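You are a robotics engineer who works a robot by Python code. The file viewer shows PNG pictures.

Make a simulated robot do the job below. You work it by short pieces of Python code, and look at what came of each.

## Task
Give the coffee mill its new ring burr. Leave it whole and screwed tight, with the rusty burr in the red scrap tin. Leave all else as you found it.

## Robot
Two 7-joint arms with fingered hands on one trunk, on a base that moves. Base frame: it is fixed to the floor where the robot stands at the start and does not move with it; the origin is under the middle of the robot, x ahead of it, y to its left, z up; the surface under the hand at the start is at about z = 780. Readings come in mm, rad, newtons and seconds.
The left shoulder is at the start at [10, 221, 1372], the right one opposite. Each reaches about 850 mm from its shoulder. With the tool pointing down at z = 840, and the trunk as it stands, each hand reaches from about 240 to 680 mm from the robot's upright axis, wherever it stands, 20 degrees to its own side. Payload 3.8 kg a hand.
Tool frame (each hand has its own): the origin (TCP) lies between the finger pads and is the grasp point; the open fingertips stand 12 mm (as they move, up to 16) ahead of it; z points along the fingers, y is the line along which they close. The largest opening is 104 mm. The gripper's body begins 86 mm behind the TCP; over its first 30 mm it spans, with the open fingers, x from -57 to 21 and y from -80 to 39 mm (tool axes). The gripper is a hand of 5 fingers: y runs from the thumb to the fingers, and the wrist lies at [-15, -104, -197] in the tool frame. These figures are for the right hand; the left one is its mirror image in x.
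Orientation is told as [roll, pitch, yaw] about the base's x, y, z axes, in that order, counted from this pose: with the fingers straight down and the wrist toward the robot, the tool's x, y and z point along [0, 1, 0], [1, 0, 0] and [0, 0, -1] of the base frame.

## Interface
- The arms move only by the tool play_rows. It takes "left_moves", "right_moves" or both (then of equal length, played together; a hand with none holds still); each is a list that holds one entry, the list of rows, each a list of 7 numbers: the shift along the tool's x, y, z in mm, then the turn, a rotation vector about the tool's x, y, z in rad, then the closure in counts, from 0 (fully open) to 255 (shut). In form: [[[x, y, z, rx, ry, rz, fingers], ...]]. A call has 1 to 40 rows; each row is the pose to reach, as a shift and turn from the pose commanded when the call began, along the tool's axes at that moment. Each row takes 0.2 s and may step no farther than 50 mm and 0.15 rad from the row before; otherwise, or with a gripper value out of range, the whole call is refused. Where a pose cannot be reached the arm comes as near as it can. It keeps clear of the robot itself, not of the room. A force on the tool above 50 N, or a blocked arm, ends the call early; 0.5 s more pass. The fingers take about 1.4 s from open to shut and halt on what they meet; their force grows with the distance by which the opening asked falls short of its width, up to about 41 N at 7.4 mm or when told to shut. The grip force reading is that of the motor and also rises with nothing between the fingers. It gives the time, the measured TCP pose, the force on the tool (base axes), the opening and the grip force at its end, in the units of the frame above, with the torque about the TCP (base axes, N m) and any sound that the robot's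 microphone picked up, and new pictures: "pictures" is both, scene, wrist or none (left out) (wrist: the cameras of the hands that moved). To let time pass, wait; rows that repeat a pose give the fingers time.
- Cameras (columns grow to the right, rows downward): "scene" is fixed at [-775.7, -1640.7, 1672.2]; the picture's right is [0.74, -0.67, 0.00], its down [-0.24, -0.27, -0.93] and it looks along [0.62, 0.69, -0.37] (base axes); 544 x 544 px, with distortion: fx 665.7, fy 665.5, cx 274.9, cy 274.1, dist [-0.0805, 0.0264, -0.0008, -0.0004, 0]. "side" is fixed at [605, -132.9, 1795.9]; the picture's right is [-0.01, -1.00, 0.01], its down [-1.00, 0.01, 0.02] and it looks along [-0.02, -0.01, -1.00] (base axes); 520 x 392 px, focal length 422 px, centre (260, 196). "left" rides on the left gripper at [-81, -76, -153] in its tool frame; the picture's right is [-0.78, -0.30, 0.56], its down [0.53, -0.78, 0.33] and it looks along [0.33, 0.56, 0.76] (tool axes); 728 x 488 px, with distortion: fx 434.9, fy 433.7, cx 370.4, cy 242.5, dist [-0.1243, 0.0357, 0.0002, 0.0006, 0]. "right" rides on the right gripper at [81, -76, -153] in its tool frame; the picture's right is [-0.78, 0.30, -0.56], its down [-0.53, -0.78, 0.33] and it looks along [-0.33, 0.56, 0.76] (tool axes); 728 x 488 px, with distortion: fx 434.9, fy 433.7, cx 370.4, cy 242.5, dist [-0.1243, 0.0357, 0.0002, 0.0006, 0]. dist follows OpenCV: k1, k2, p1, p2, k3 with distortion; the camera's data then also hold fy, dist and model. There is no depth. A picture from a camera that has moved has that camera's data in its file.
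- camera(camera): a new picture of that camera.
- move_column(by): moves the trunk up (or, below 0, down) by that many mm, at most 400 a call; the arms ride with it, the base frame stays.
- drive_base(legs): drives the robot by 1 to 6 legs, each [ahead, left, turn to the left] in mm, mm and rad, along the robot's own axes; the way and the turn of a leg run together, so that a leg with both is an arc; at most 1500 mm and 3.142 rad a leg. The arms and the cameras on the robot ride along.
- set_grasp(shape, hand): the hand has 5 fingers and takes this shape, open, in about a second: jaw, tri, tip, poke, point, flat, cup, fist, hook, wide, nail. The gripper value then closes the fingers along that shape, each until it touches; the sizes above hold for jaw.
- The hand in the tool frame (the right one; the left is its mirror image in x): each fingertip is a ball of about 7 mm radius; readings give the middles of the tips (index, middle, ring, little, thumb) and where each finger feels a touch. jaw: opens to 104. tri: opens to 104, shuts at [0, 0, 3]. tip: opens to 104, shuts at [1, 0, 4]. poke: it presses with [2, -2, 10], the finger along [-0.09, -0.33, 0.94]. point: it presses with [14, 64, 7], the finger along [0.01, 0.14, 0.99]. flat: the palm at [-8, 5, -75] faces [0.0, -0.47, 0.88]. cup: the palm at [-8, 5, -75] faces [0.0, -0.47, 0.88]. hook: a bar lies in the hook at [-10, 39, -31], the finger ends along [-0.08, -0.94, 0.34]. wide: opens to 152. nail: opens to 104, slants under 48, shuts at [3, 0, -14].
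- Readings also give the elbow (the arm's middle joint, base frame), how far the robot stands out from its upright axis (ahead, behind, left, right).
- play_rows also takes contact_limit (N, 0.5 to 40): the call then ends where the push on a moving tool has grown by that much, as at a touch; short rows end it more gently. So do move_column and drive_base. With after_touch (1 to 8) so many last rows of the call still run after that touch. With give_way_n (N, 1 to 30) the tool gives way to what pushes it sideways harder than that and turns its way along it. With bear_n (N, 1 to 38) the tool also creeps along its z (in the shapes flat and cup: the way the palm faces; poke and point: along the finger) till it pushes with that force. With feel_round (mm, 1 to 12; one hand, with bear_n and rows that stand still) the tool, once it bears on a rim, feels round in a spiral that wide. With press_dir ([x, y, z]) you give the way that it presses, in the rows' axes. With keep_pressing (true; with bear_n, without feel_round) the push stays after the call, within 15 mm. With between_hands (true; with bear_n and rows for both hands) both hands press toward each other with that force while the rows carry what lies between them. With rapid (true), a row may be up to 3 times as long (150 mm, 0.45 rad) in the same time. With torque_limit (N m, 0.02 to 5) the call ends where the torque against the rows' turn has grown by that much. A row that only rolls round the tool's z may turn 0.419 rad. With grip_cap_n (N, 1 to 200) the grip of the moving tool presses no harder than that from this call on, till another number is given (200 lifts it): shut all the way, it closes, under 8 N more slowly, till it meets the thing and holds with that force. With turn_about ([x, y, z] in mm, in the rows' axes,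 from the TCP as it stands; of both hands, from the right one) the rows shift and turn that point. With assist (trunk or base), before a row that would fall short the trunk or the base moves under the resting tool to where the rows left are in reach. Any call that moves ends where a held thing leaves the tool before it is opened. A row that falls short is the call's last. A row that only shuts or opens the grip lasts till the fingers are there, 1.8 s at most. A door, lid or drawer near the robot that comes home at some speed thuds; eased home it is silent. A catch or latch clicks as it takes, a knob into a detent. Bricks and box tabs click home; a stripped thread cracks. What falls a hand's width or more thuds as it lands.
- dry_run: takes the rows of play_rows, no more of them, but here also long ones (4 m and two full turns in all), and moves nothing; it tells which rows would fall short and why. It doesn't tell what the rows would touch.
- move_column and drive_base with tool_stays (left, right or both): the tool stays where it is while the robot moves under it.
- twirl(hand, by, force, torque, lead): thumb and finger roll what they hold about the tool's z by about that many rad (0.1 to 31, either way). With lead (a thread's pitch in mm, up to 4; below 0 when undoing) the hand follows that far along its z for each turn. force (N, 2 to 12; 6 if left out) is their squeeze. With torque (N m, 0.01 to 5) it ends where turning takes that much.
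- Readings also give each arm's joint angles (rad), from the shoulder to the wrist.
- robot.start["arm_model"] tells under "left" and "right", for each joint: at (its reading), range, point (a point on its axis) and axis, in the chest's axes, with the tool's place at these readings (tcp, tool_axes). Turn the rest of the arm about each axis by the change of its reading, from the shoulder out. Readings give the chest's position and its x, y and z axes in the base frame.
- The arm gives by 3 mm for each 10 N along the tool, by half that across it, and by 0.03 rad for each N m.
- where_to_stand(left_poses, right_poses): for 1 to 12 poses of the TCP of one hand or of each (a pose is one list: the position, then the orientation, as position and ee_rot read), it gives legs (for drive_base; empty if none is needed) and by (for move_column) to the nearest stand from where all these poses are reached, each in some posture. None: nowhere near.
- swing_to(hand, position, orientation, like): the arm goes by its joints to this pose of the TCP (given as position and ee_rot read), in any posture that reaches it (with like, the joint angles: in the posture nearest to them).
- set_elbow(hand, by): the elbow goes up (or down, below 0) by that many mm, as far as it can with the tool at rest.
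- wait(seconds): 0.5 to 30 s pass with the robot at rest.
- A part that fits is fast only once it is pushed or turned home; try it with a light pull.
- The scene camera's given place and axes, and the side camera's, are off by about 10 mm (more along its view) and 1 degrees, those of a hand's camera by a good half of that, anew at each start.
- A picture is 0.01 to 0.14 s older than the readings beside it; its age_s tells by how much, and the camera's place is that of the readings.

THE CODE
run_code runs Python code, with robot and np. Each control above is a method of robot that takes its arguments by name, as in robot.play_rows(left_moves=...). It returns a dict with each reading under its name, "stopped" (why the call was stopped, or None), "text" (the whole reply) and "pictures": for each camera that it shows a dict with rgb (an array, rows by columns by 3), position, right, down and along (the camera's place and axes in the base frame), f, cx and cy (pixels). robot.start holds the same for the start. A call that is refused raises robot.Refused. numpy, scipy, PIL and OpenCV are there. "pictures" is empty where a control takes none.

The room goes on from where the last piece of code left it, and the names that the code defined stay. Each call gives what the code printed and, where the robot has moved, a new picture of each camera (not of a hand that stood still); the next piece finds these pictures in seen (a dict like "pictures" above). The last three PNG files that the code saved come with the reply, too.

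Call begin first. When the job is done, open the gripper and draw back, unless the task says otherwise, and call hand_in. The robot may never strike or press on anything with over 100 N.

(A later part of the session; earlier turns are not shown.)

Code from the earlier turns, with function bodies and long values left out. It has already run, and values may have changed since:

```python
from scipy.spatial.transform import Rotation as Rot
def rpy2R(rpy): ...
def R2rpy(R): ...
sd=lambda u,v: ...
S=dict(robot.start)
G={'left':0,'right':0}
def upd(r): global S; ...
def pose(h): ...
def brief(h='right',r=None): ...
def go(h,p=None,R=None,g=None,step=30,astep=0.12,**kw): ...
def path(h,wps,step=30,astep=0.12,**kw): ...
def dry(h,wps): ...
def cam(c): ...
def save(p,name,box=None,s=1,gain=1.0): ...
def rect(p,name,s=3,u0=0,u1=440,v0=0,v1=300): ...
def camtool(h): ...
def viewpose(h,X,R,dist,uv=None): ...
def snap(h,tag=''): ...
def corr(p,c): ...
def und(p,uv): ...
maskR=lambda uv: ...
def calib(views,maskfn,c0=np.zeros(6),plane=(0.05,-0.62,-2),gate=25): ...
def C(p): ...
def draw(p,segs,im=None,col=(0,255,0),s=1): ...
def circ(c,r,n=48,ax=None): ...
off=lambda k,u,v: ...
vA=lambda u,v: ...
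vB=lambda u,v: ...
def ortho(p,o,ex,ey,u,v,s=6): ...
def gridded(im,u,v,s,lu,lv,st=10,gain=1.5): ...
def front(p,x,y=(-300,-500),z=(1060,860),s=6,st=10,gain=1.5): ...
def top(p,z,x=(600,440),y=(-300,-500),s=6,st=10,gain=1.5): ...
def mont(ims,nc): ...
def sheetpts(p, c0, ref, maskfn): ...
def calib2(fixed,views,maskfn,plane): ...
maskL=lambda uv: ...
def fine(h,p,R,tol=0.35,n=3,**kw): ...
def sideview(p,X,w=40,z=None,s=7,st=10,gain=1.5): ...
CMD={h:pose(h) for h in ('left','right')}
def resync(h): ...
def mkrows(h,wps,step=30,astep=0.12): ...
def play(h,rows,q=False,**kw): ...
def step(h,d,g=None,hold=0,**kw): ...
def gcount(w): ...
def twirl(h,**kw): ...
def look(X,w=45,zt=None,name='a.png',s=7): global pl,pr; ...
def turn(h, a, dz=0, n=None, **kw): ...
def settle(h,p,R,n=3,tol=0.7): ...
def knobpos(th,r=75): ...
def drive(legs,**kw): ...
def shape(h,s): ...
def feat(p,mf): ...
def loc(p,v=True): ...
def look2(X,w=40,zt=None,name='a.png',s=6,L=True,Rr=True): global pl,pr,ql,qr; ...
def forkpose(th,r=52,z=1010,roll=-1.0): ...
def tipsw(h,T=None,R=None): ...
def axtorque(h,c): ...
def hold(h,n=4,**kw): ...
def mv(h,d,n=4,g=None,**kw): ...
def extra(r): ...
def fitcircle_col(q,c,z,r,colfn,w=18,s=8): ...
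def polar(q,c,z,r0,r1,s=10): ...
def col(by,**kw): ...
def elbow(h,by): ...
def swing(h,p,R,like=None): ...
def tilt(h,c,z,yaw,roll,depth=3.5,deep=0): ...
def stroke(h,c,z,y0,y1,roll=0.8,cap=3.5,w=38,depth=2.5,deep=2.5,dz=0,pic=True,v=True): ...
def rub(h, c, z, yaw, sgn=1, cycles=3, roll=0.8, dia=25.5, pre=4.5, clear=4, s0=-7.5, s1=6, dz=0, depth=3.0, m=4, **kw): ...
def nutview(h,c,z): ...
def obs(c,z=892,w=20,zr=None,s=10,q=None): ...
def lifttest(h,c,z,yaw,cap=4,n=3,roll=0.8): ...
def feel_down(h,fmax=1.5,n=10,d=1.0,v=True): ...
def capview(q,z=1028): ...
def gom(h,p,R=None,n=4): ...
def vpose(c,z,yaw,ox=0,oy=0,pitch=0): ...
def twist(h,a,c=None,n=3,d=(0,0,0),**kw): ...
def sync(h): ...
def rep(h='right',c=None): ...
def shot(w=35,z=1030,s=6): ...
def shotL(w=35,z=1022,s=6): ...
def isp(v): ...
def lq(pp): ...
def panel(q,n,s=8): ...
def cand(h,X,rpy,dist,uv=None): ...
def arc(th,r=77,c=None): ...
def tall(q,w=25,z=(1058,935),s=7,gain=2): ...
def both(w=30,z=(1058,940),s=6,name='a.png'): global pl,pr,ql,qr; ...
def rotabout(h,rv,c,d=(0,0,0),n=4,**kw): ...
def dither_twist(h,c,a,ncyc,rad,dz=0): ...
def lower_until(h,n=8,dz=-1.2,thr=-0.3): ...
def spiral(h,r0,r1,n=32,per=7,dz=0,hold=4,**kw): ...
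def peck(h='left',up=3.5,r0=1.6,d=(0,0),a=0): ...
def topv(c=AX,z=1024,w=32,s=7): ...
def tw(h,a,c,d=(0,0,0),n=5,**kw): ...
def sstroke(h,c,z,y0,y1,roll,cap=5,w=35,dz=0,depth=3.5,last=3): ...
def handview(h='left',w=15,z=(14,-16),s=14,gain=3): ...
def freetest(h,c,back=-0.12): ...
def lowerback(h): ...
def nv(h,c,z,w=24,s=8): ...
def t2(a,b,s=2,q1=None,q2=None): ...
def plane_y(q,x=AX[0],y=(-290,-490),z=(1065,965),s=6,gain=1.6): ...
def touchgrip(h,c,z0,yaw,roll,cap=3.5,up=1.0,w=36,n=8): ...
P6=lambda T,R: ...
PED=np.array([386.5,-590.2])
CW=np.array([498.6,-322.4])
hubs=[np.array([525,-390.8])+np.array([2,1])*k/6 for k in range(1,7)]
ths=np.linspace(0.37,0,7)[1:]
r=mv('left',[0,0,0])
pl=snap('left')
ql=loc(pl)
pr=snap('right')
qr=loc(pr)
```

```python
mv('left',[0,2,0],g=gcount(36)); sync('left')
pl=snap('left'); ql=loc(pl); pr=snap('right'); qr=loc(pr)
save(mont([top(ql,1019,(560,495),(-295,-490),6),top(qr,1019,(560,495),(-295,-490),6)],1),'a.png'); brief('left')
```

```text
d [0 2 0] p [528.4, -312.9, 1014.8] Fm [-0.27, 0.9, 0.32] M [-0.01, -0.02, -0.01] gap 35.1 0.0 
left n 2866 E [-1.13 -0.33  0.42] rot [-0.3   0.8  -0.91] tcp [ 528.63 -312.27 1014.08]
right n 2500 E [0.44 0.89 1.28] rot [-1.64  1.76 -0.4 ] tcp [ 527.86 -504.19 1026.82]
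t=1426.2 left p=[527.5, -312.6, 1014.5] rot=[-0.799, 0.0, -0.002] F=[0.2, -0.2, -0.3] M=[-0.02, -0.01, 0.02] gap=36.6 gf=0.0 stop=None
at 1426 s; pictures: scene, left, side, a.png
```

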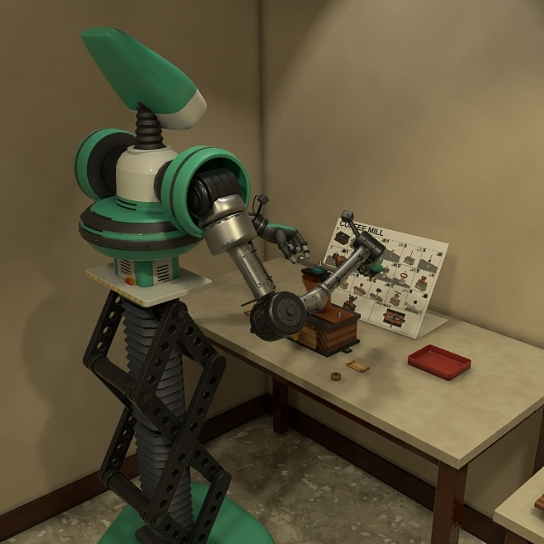

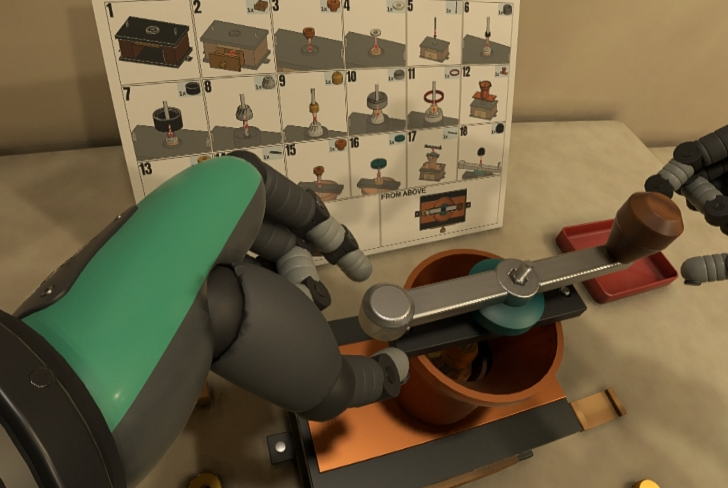

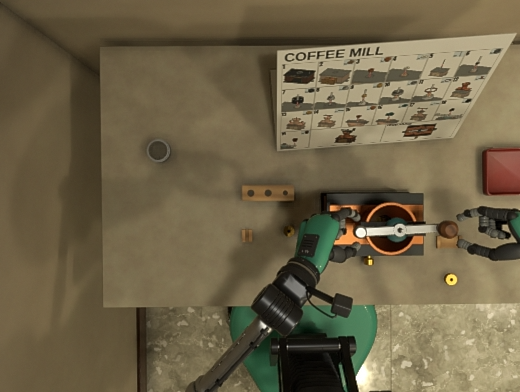

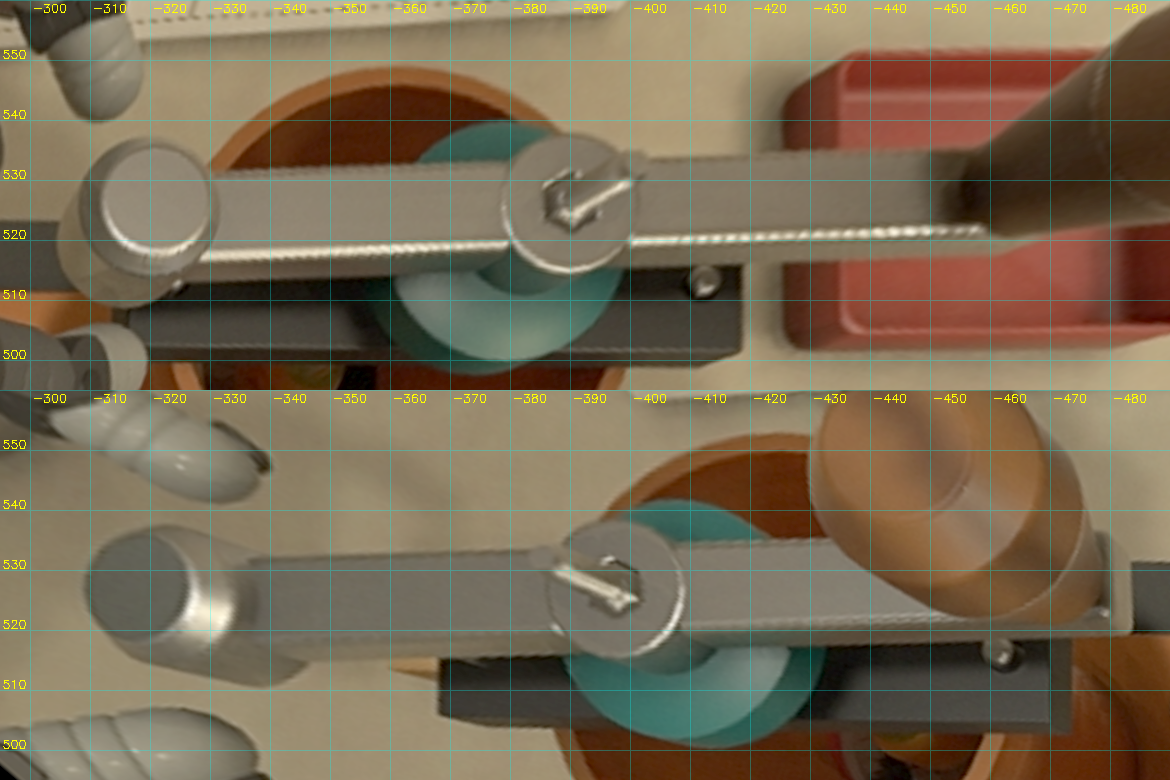

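```python
go('left',*tilt('left',(525.0,-321.6),1011.0,0.02,0.8),q=True); go('left',*tilt('left',(525.0,-321.6),1011.0,0.02,0.8))
r=mv('left',[0,0,0],g=255,grip_cap_n=4); print(r.get('left_touch'))
go('right',*tilt('right',(529.8,-490),1012,0.02,0.8),g=gcount(27),q=True); go('right',*tilt('right',(529.8,-470.8),1010.2,0.02,0.8),step=7,contact_limit=3); go('right',*tilt('right',(529.8,-470.8),1010.2,0.02,0.8))
pl=snap('left'); ql=loc(pl); pr=snap('right'); qr=loc(pr)
save(mont([top(ql,1012,(560,495),(-295,-490),6),top(qr,1012,(560,495),(-295,-490),6)],1),'a.png')
```

```text
t=1427.3 left p=[524.8, -319.3, 1012.9] rot=[-0.802, 0.005, 0.025] F=[0.3, -1.0, 0.3] M=[0.01, 0.03, -0.03] gap=36.6 gf=0.0 stop=None
  d [0 0 0] p [526.3, -318.8, 1014.2] Fm [0.14, -0.1, -0.11] M [0.0, -0.01, 0.04] gap 18.2 4.1 
[[-0.2, 10.5, 2.2], None, None, None, [0.0, -12.5, 1.9]]
t=1431.6 right p=[530.9, -472.9, 1013.1] rot=[0.796, 0.003, 0.023] F=[0.2, 0.0, 0.2] M=[0.0, 0.04, 0.04] gap=26.8 gf=0.0 stop=None
t=1431.9 right p=[531.0, -472.9, 1013.1] rot=[0.796, 0.003, 0.023] F=[0.0, -0.5, -0.4] M=[-0.03, 0.02, 0.0] gap=26.8 gf=0.1 stop=None
left n 2879 E [-0.75 -0.31  0.38] rot [ 0.03  2.11 -0.59] tcp [ 527.05 -318.49 1013.82]
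right n 2104 E [-0.92  0.25  1.18] rot [-0.46  0.51 -1.13] tcp [ 531.92 -473.15 1011.92]
at 1432 s; pictures: scene, right, left, side, a.png
```

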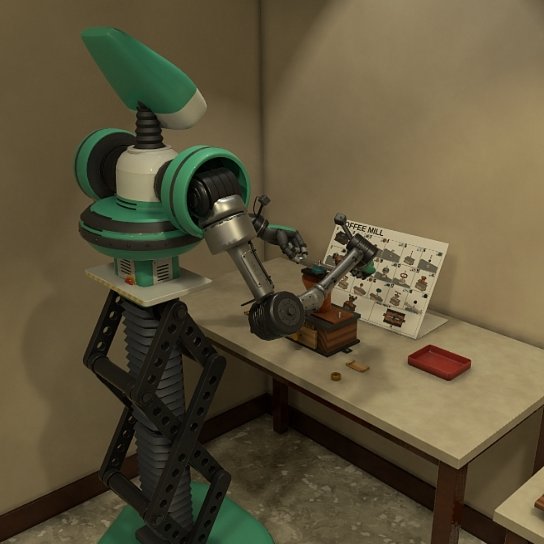

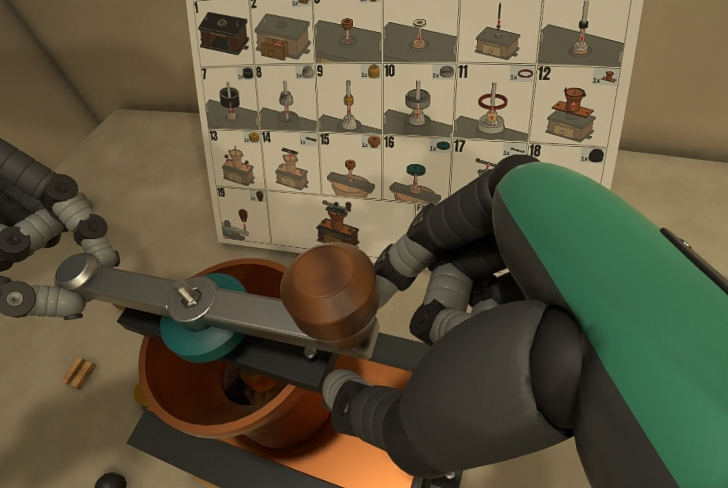

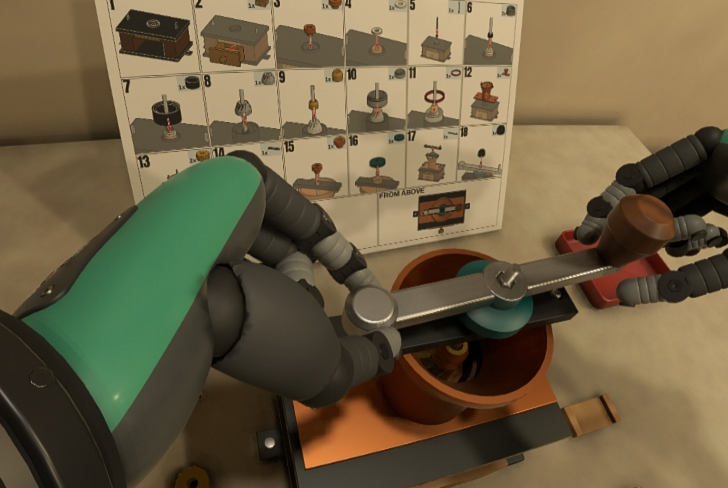

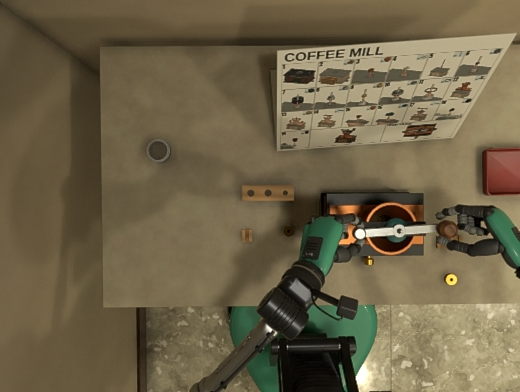

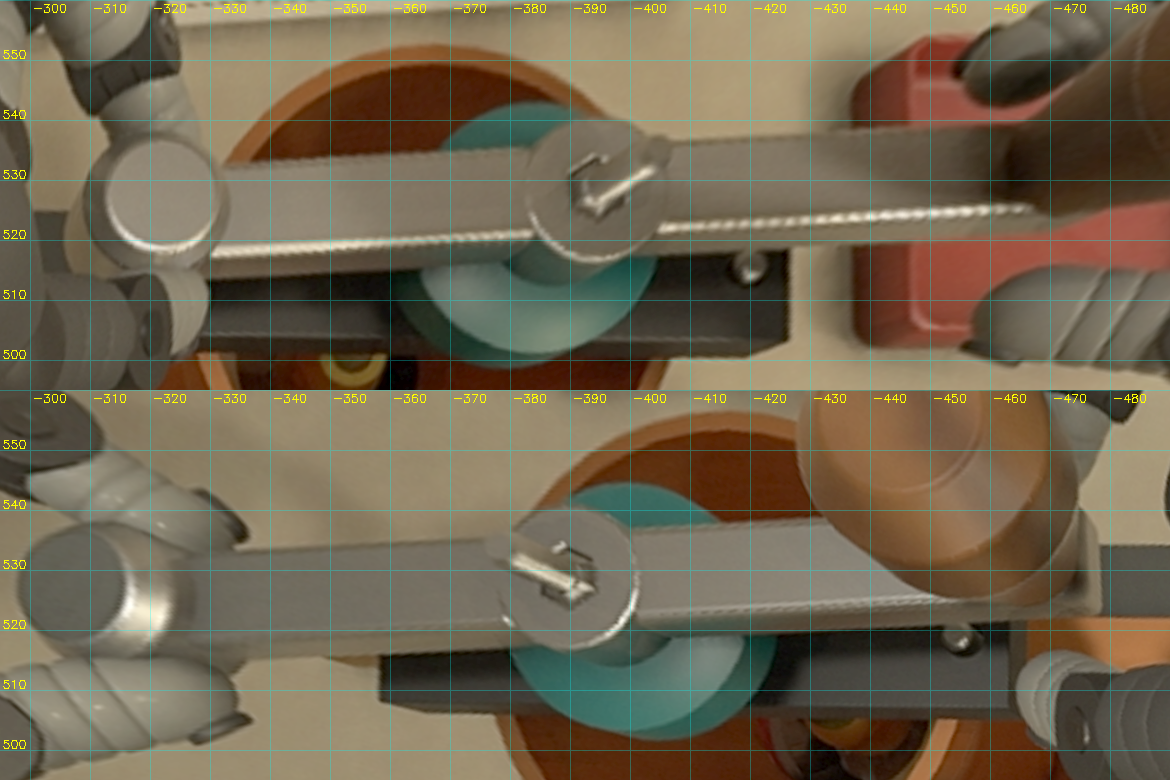

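```python
def play2(rl,rr,**kw):
    old={h:CMD[h] for h in('left','right')}
    r=upd(robot.play_rows(left_moves=[rl],right_moves=[rr],**kw))
    for h,rows in (('left',rl),('right',rr)):
        p0,Ra=old[h]; G[h]=rows[-1][6]
        pp=p0+Ra@np.array(rows[-1][:3]); Rp=Ra@Rot.from_rotvec(rows[-1][3:6]).as_matrix(); pm,Rm=pose(h)
        if r['stopped'] or 'out of reach' in r['text'] or np.linalg.norm(pm-pp)>5: CMD[h]=(pm,Rm)
        else: CMD[h]=(pp+0.2*(pm-pp),Rp)
    extra(r); return r
def row(h,p,R,g=None):
    p0,Ra=CMD[h]; return [*map(float,Ra.T@(p-p0)),*map(float,Rot.from_matrix(Ra.T@R).as_rotvec()),float(G[h] if g is None else g)]
def mv2(d,n=4,step=25,a=0,c=None,dl=(0,0,0),dr=(0,0,0),gl=None,gr=None,ease=False,**kw):
    d=np.array(d,float); m=max(1,int(np.ceil(np.linalg.norm(d)/step)),int(np.ceil(abs(a)/0.1))); out=[]
    for h,dd,g in (('left',dl,gl),('right',dr,gr)):
        p,R=CMD[h]; rows=[]; cc=np.r_[c[:2],0] if c is not None else np.zeros(3)
        for i in range(1,m+1):
            s=i/m; s=(1-np.cos(np.pi*s))/2 if ease else s
            Q=Rot.from_rotvec([0,0,a*s]).as_matrix(); rows.append(row(h,cc+Q@(p-cc)+(d+np.array(dd))*s,Q@R,g))
        out.append(rows+[rows[-1]]*(n-1))
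    r=play2(*out,**kw)
    print('  L',S['left_position'],r.get('left_mean force'),S['left_finger_gap'],' R',S['right_position'],r.get('right_mean force'),S['right_finger_gap'],r['stopped'] or ''); return r
mv('right',[0,0.5,0.3],n=1)
r=mv('right',[0,0,0],g=255,grip_cap_n=4.5); print(r.get('right_touch'))
for i in range(3): r=mv2([0,0,1.6],n=5)
print(r.get('left_touch'),r.get('right_touch'))
pl=snap('left'); pr=snap('right'); save(mont([pl['rgb'][200:400,320:700],pr['rgb'][200:400,30:410]],1),'a.png',None,3,1.3)
```

```text
d [0.  0.5 0.3] p [530.6, -472.7, 1014.3] Fm None M [0.0, 0.0, -0.01] gap 26.8 0.0 
  >> heard: pop
  d [0 0 0] p [530.6, -474.4, 1015.3] Fm [0.32, -2.43, 1.91] M [-0.05, 0.13, 0.15] gap 3.2 5.0 
[[0.8, 5.6, 3.2], None, None, None, [0.0, -9.8, 4.7]]
  L [525.3, -320.6, 1018.4] [0.31, 1.86, 3.87] 8.1  R [532.3, -476.2, 1016.4] [0.5, -8.23, 2.55] 0.9 
  L [525.2, -320.6, 1018.6] [0.97, -0.3, 4.12] 8.1  R [532.0, -476.2, 1016.8] [0.67, -5.37, 1.2] 0.9 
  L [525.3, -320.6, 1018.6] [0.58, -1.03, 1.5] 8.0  R [530.6, -477.0, 1016.3] [0.51, -5.34, -0.02] 0.9 
[[3.0, 7.0, 8.4], None, None, None, [2.2, -8.2, 2.3]] [[2.7, 2.8, 4.7], None, None, None, [1.2, -3.6, 5.7]]
at 1439 s; pictures: scene, right, left, side, a.png
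```

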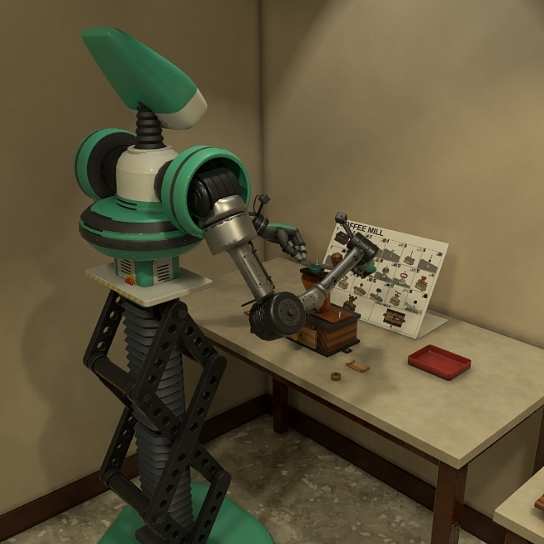

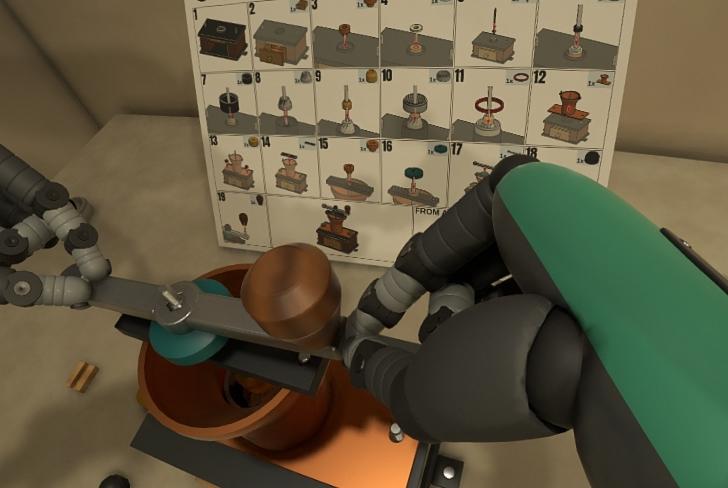

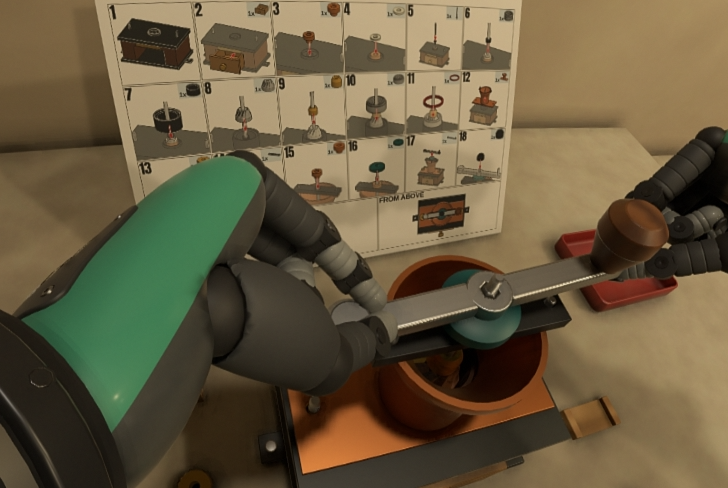

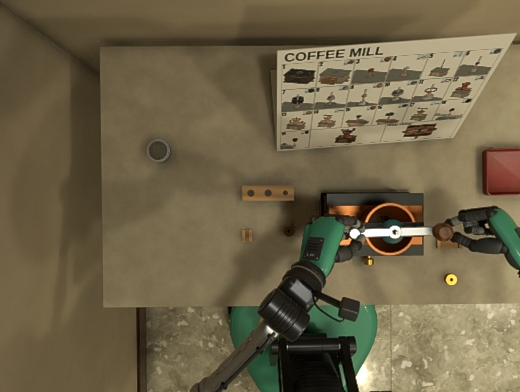

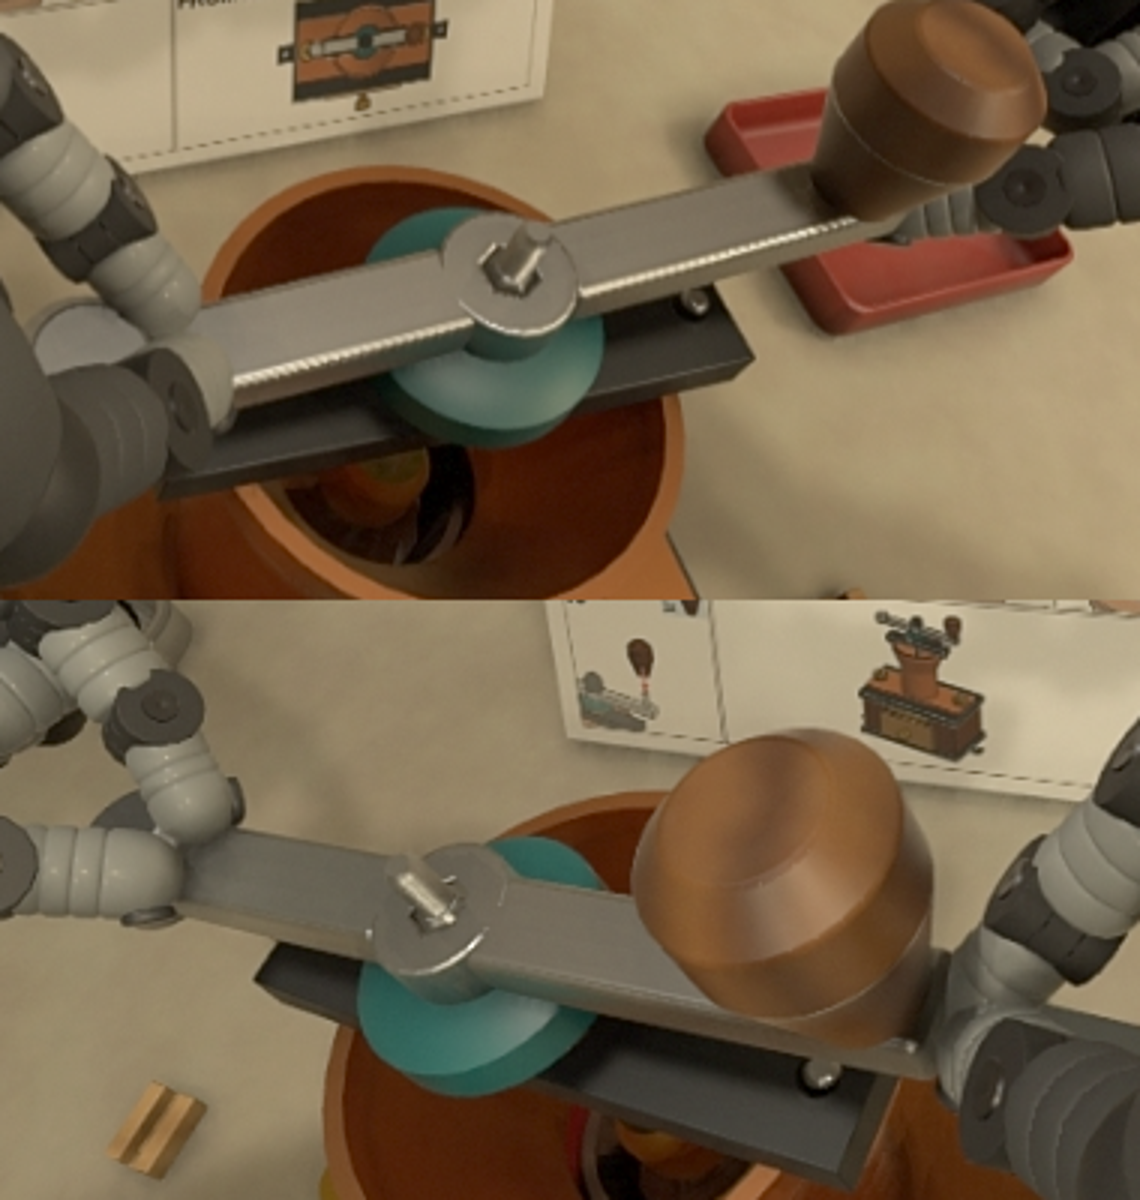

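```python
mv2([0,0,0],dl=(0,1,2),dr=(0,-6,0),gl=gcount(38),gr=gcount(30),n=3)
mv2([0,0,0],dl=(0,25,15),dr=(0,-25,10),n=1); sync('left'); sync('right')
go('right',[420,-520,1020],rpy2R([0,-0.95,0.0]),q=True); brief('right'); print(S['right_joint angles'])
pr=snap('right'); qr=loc(pr); save(plane_y(qr,527,y=(-295,-495),z=(1065,955),s=7),'a.png')
```

```text
L [525.9, -317.9, 1019.7] [-0.23, 0.01, 0.16] 38.7  R [531.1, -478.7, 1017.8] [0.31, -0.52, 0.2] 29.9 
  L [524.2, -292.9, 1034.8] None 39.3  R [530.5, -503.9, 1028.7] None 29.9 
t=1445.1 right p=[420.4, -519.4, 1020.1] rot=[-0.007, -0.954, 0.008] F=[1.3, 0.8, -0.3] M=[-0.04, -0.04, -0.01] gap=29.9 gf=0.0 stop=None
[-0.792, 0.051, 0.04, 2.314, 0.113, 0.086, -0.054]
right n 2173 E [ 0.9   0.58 -0.52] rot [-0.33 -0.6   0.02] tcp [ 419.5  -519.98 1020.62]
at 1445 s; pictures: scene, right, left, side, a.png
```

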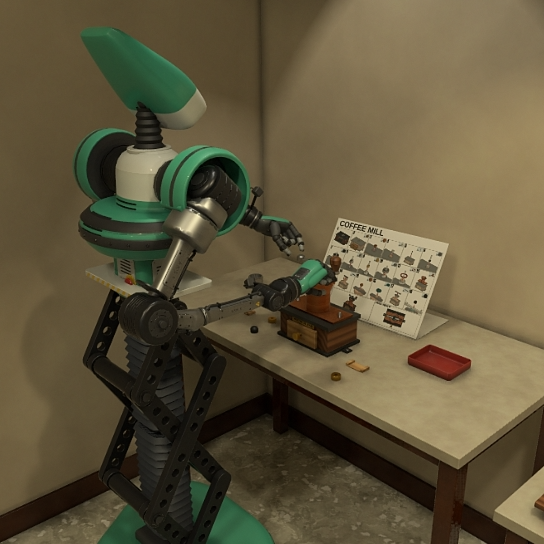

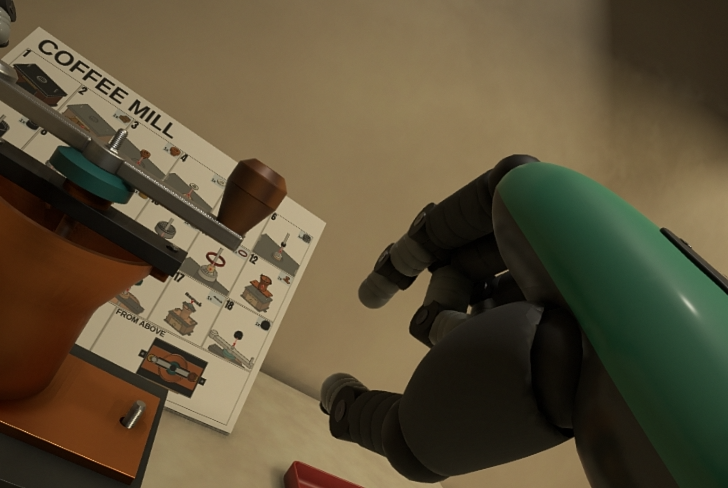

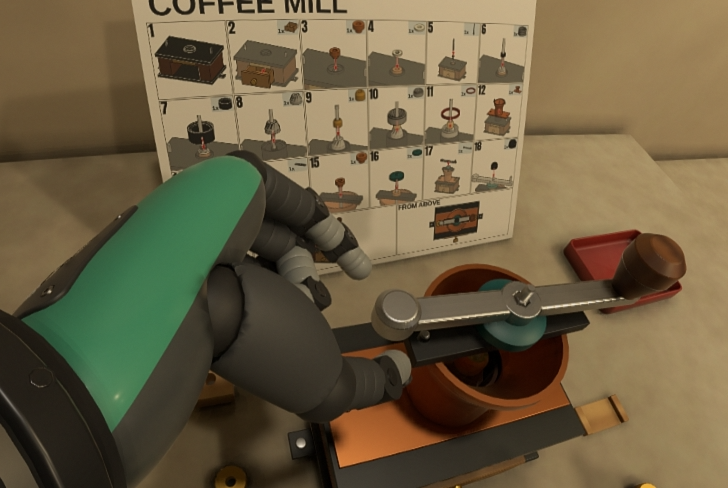

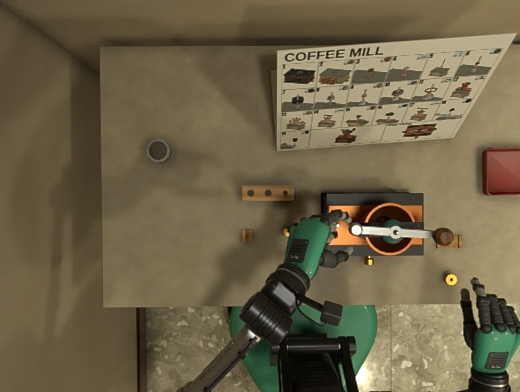

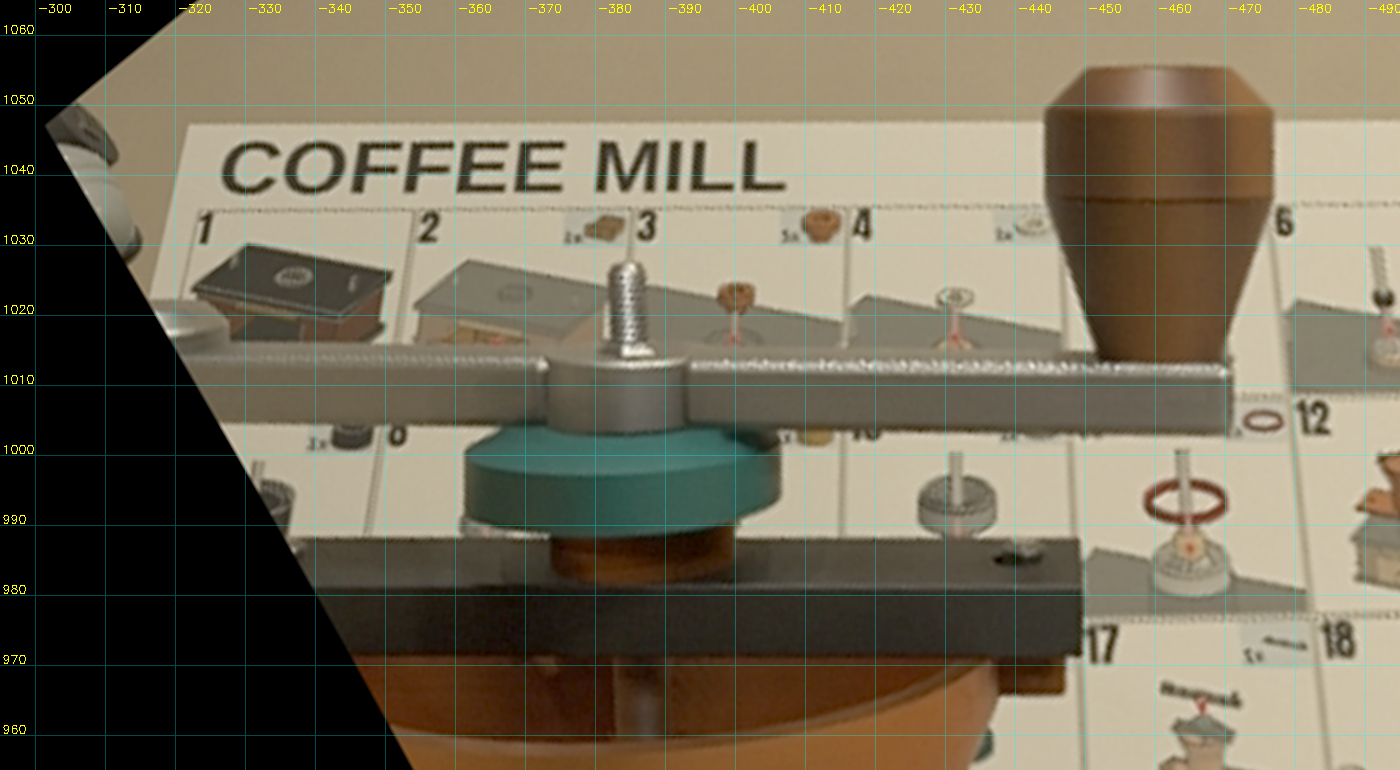

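```python
go('left',*tilt('left',(500,-270),1045,0.0,0.8),q=True)
pl=snap('left'); ql=loc(pl)
save(top(ql,1055.5,(560,495),(-430,-495),8),'b.png')
swing('right',*tilt('right',(500,-520),1110,0,0.3),like=[0.211,0.431,-0.11,2.046,0.627,-1.419,0.503])
shape('right','tri')
pr=snap('right'); qr=loc(pr); save(mont([top(ql,1055.5,(560,495),(-430,-495),8),top(qr,1055.5,(560,495),(-430,-495),8)],2),'b.png')
```

```text
left n 3504 E [-1.05 -1.04 -0.48] rot [-0.49  0.92 -0.16] tcp [ 500.85 -265.86 1048.78]
t=1448.5 right p=[501.5, -522.0, 1113.7] rot=[0.3, -0.001, -0.003] F=[-0.8, 0.6, -0.4] M=[0.01, 0.01, 0.0] gap=29.9 gf=0.0 stop=None
[0.283, 0.899, -0.133, 2.176, 0.934, -1.381, 0.703]
right n 3446 E [0.23 0.21 1.21] rot [ 0.14  1.11 -1.09] tcp [ 501.37 -522.01 1112.19]
at 1450 s; pictures: scene, right, left, side, b.png
```

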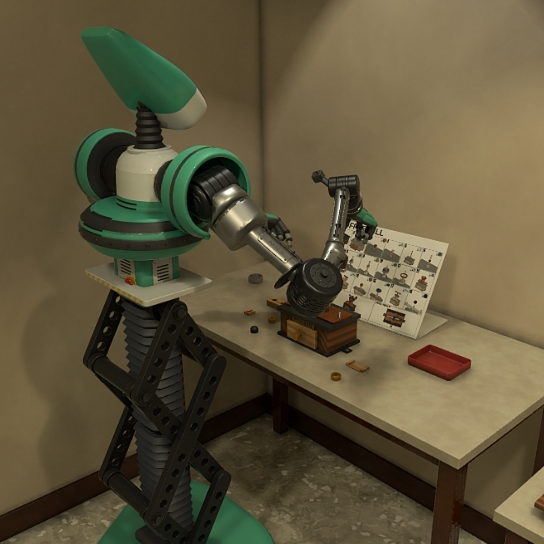

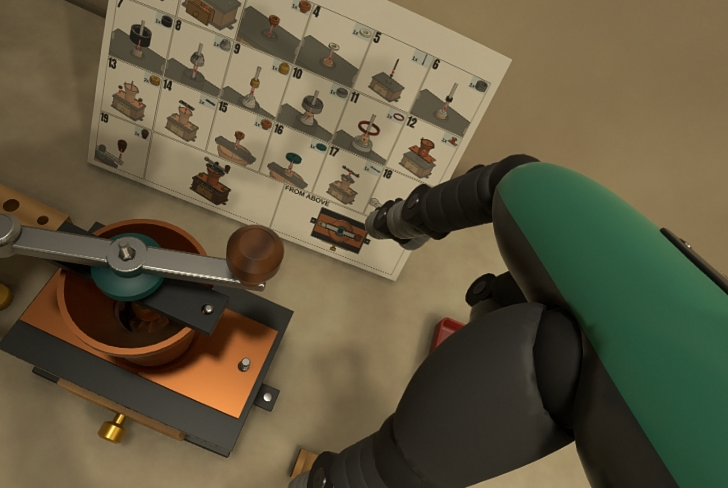

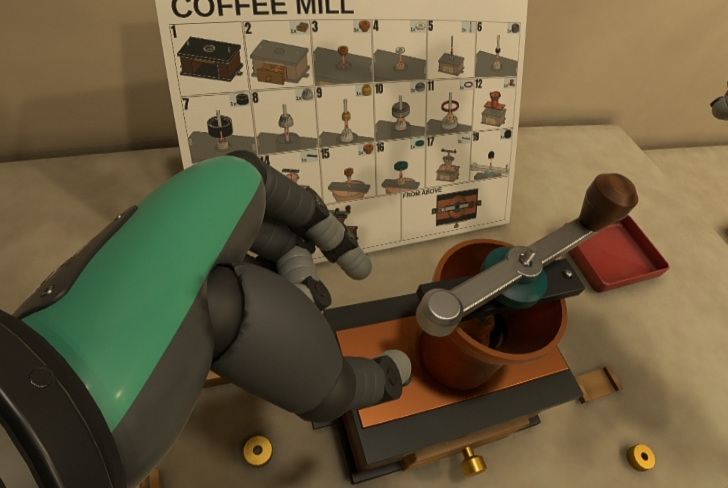

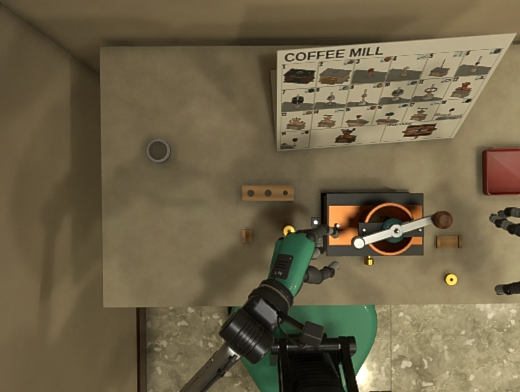

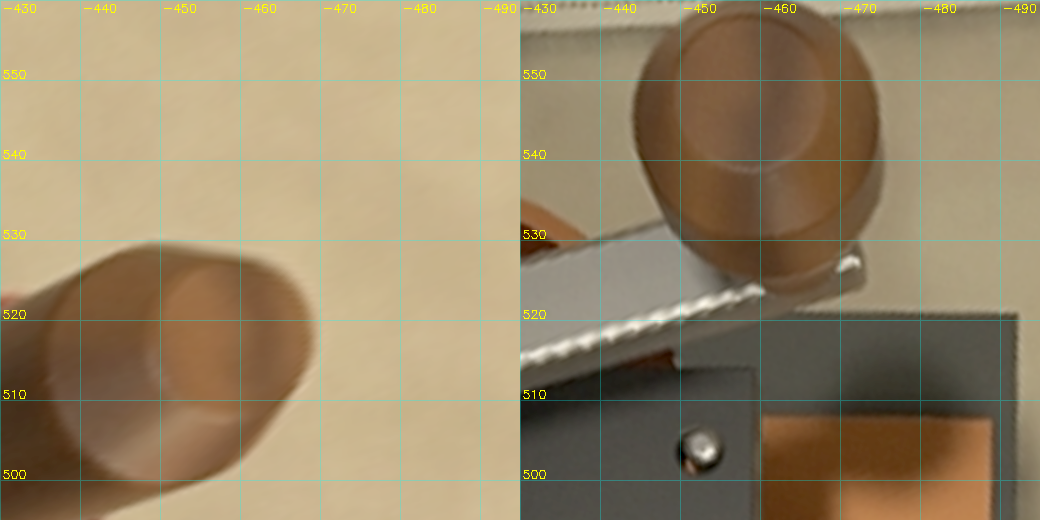

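```python
KN=np.array([548.5,-459.0])
go('right',*tilt('right',KN,1085,0.15,0.2),g=gcount(46),q=True); go('right',*tilt('right',KN+[-1,0],1040,0.15,0.2),step=12,contact_limit=3); go('right',*tilt('right',KN+[-1,0],1040,0.15,0.2),q=True)
r=mv('right',[0,0,0],g=255,grip_cap_n=4); print(r.get('right_touch'))
ims=[]
def kv(): 
    p=snap('left'); return sideview(loc(p,False),[*KN,1030],35,s=7)
ims.append(kv())
for i in range(3): r=mv('right',[0,0,1.5],n=5)
ims.append(kv()); save(mont(ims,2),'a.png')
```

```text
t=1455.2 right p=[546.2, -460.2, 1044.7] rot=[0.2, 0.001, 0.151] F=[0.1, 0.3, 0.0] M=[0.0, -0.01, 0.0] gap=46.2 gf=0.1 stop=None
  d [0 0 0] p [546.4, -460.2, 1044.3] Fm [-0.15, -0.18, 0.01] M [0.04, -0.03, 0.04] gap 24.0 4.0 
[[7.2, 13.7, 2.6], [-7.2, 15.0, 2.6], None, None, [-0.2, -16.6, 3.4]]
  d [0.  0.  1.5] p [545.9, -457.7, 1044.8] Fm [0.16, -0.37, -0.27] M [0.01, -0.02, -0.01] gap 24.0 3.9 
  d [0.  0.  1.5] p [546.9, -459.3, 1046.3] Fm [-0.13, -0.3, -0.16] M [-0.01, 0.02, -0.01] gap 22.6 4.0 
  d [0.  0.  1.5] p [547.6, -459.6, 1046.6] Fm [0.03, -0.3, -0.22] M [0.03, 0.01, 0.01] gap 22.7 4.0
at 1461 s; pictures: scene, right, side, a.png
```

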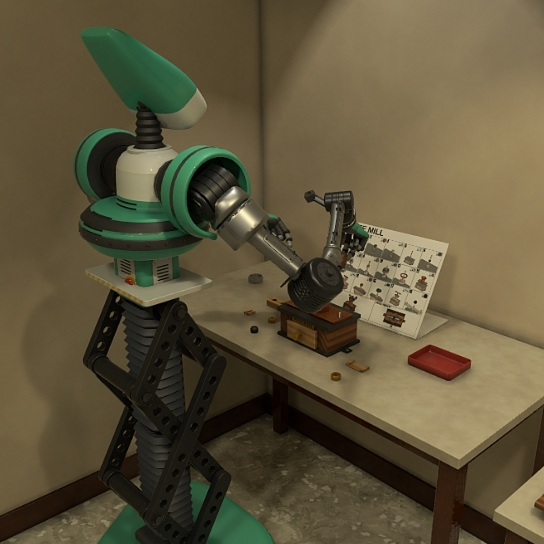

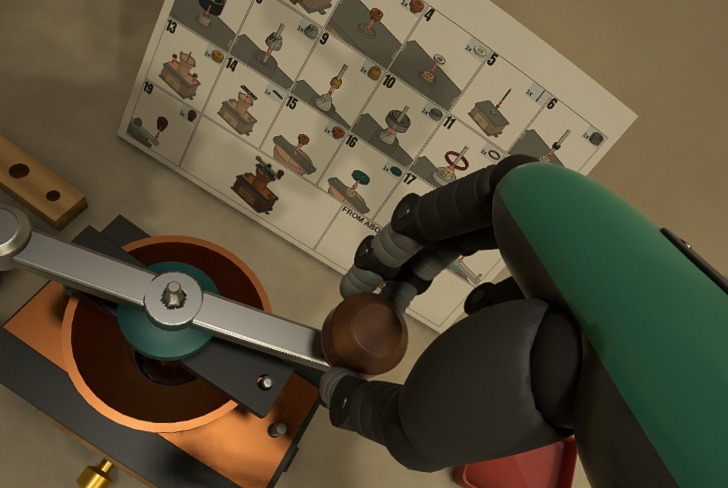

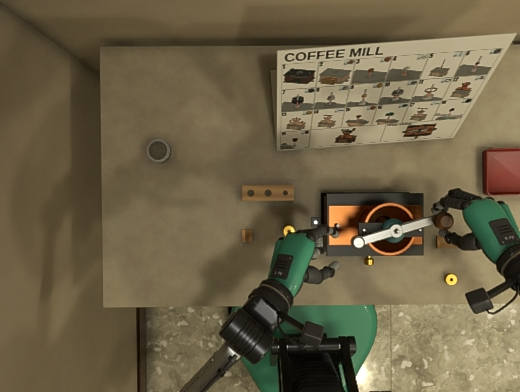

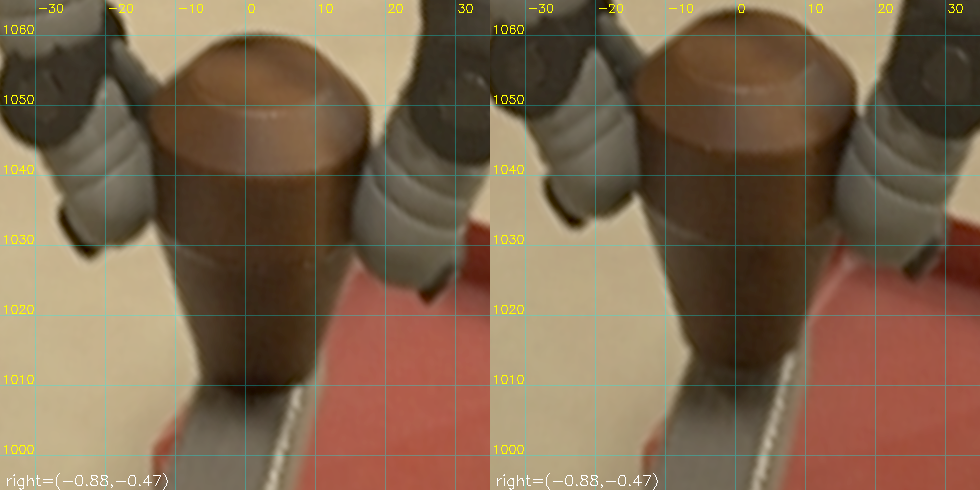

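```python
mv('right',[0,0,-3.5],n=3)
pl=snap('left'); ql=loc(pl); save(top(ql,1020.3,(540,480),(-290,-350),8),'a.png')
```

```text
d [ 0.   0.  -3.5] p [547.1, -459.3, 1043.6] Fm [0.04, -0.11, 0.2] M [0.04, 0.01, -0.02] gap 23.5 4.0 
left n 3311 E [ 0.54 -1.93 -0.86] rot [1.09 1.61 0.85] tcp [ 499.66 -264.97 1049.46]
at 1461 s; pictures: scene, right, side, a.png
```

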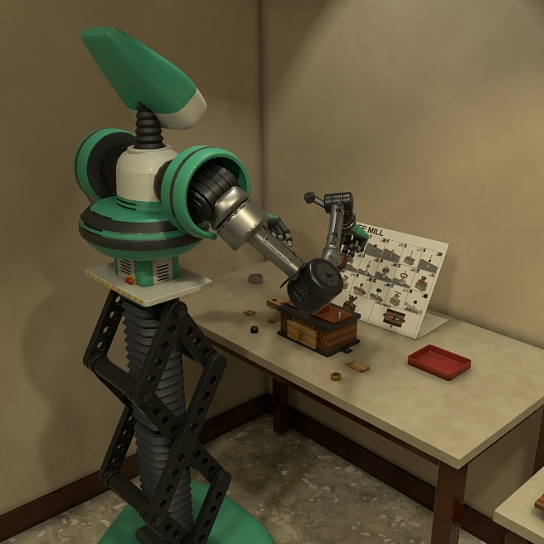

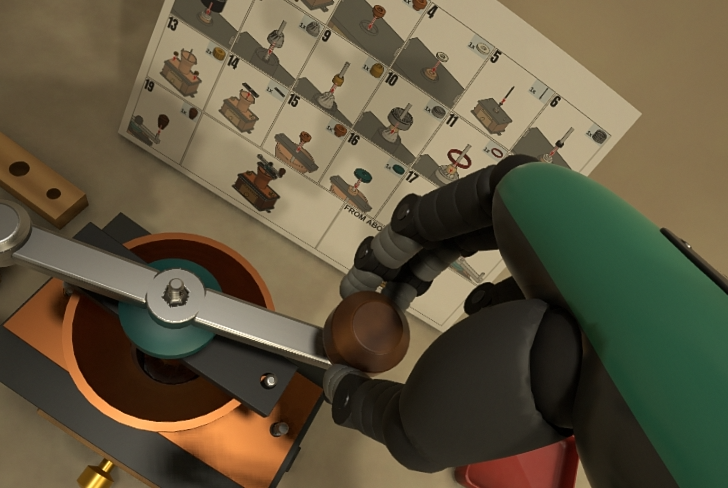

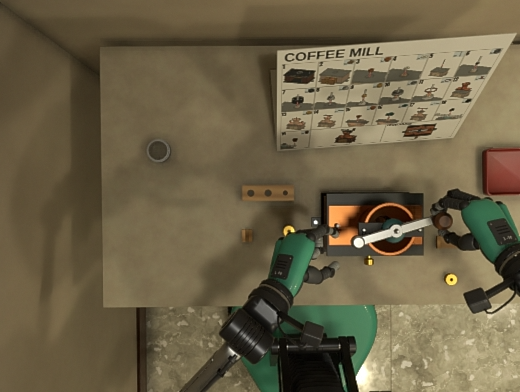

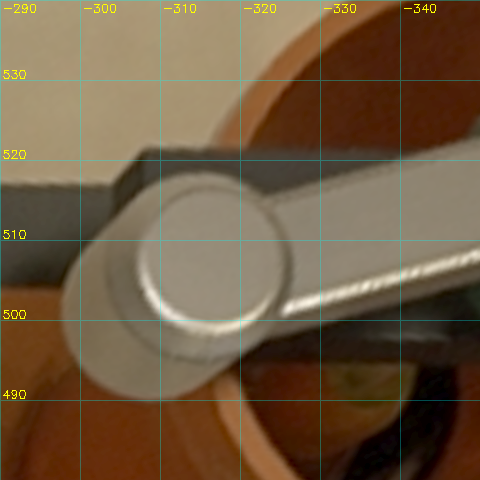

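```python
CW=np.array([507.7,-317.0])
go('left',*tilt('left',CW,1040,0.28,0.7),g=255,q=True,grip_cap_n=3); go('left',*tilt('left',CW,1030,0.28,0.7),step=5,q=True)
feel_down('left',0.3,8,1.0)
for i in range(7):
    r=mv2([0,0,0],dr=(0,0,-1.3),dl=(0,0,-0.6),n=4)
    if 'heard' in r['text'] or r['right_mean force'][2]>6: break
print(r.get('right_touch'))
```

```text
>> heard: snap
  z [507.9, -315.0, 1032.8] [0.97, -2.5, 4.43] 0.3 
  L [507.4, -314.8, 1032.4] [0.5, -1.05, 4.8] 0.3  R [547.2, -459.7, 1044.5] [0.03, -1.05, 4.66] 23.5 
  L [506.0, -316.0, 1032.4] [0.71, -1.05, 5.56] 0.3  R [546.0, -459.0, 1044.6] [0.33, -1.68, 6.2] 23.4 
[[7.9, 15.6, 2.6], None, None, None, [0.6, -14.1, 2.9]]
at 1468 s; pictures: scene, left, side
```

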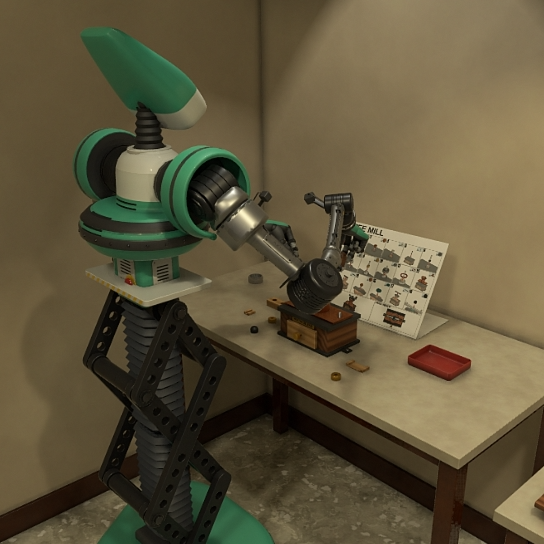

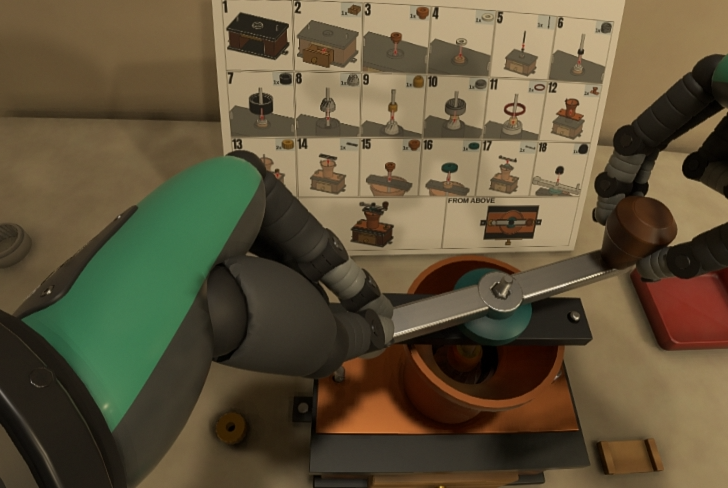

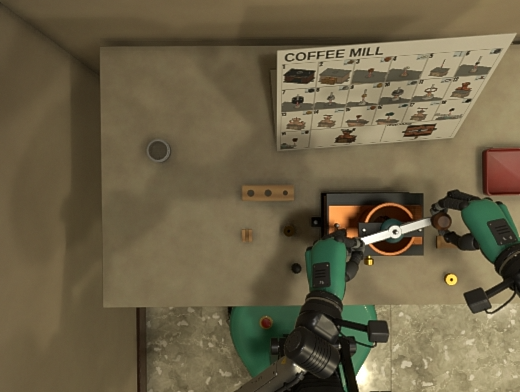

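```python
mv2([0,0,0],dr=(0,0,2.6),dl=(0,0,4),n=1); mv2([0,0,0],dl=(0,8,12),gl=gcount(38),n=4)
ims=[kv()]
for i in range(3): r=mv('right',[0,0,1.5],n=5)
ims.append(kv()); save(mont(ims,2),'a.png')
mv('right',[0,0,-4],n=4)
```

```text
L [507.8, -314.8, 1034.2] None 0.3  R [546.8, -457.8, 1044.3] None 19.8 
  L [506.9, -306.8, 1046.4] [0.27, 0.2, -0.01] 38.0  R [546.8, -458.0, 1044.3] [-0.16, 0.71, -0.54] 19.8 
  d [0.  0.  1.5] p [547.1, -458.5, 1044.6] Fm [0.01, 0.63, -0.92] M [0.01, 0.02, 0.0] gap 19.7 2.9 
  d [0.  0.  1.5] p [546.9, -459.5, 1046.7] Fm [0.17, 0.82, -1.31] M [-0.05, 0.01, 0.01] gap 19.7 2.7 
  d [0.  0.  1.5] p [546.9, -458.2, 1047.3] Fm [-0.14, 0.85, -1.82] M [0.0, -0.02, 0.03] gap 19.7 3.5 
  d [ 0  0 -4] p [546.0, -458.8, 1045.6] Fm [0.1, -0.03, -0.88] M [0.02, 0.03, 0.01] gap 19.7 2.9
at 1476 s; pictures: scene, right, left, side, a.png
```

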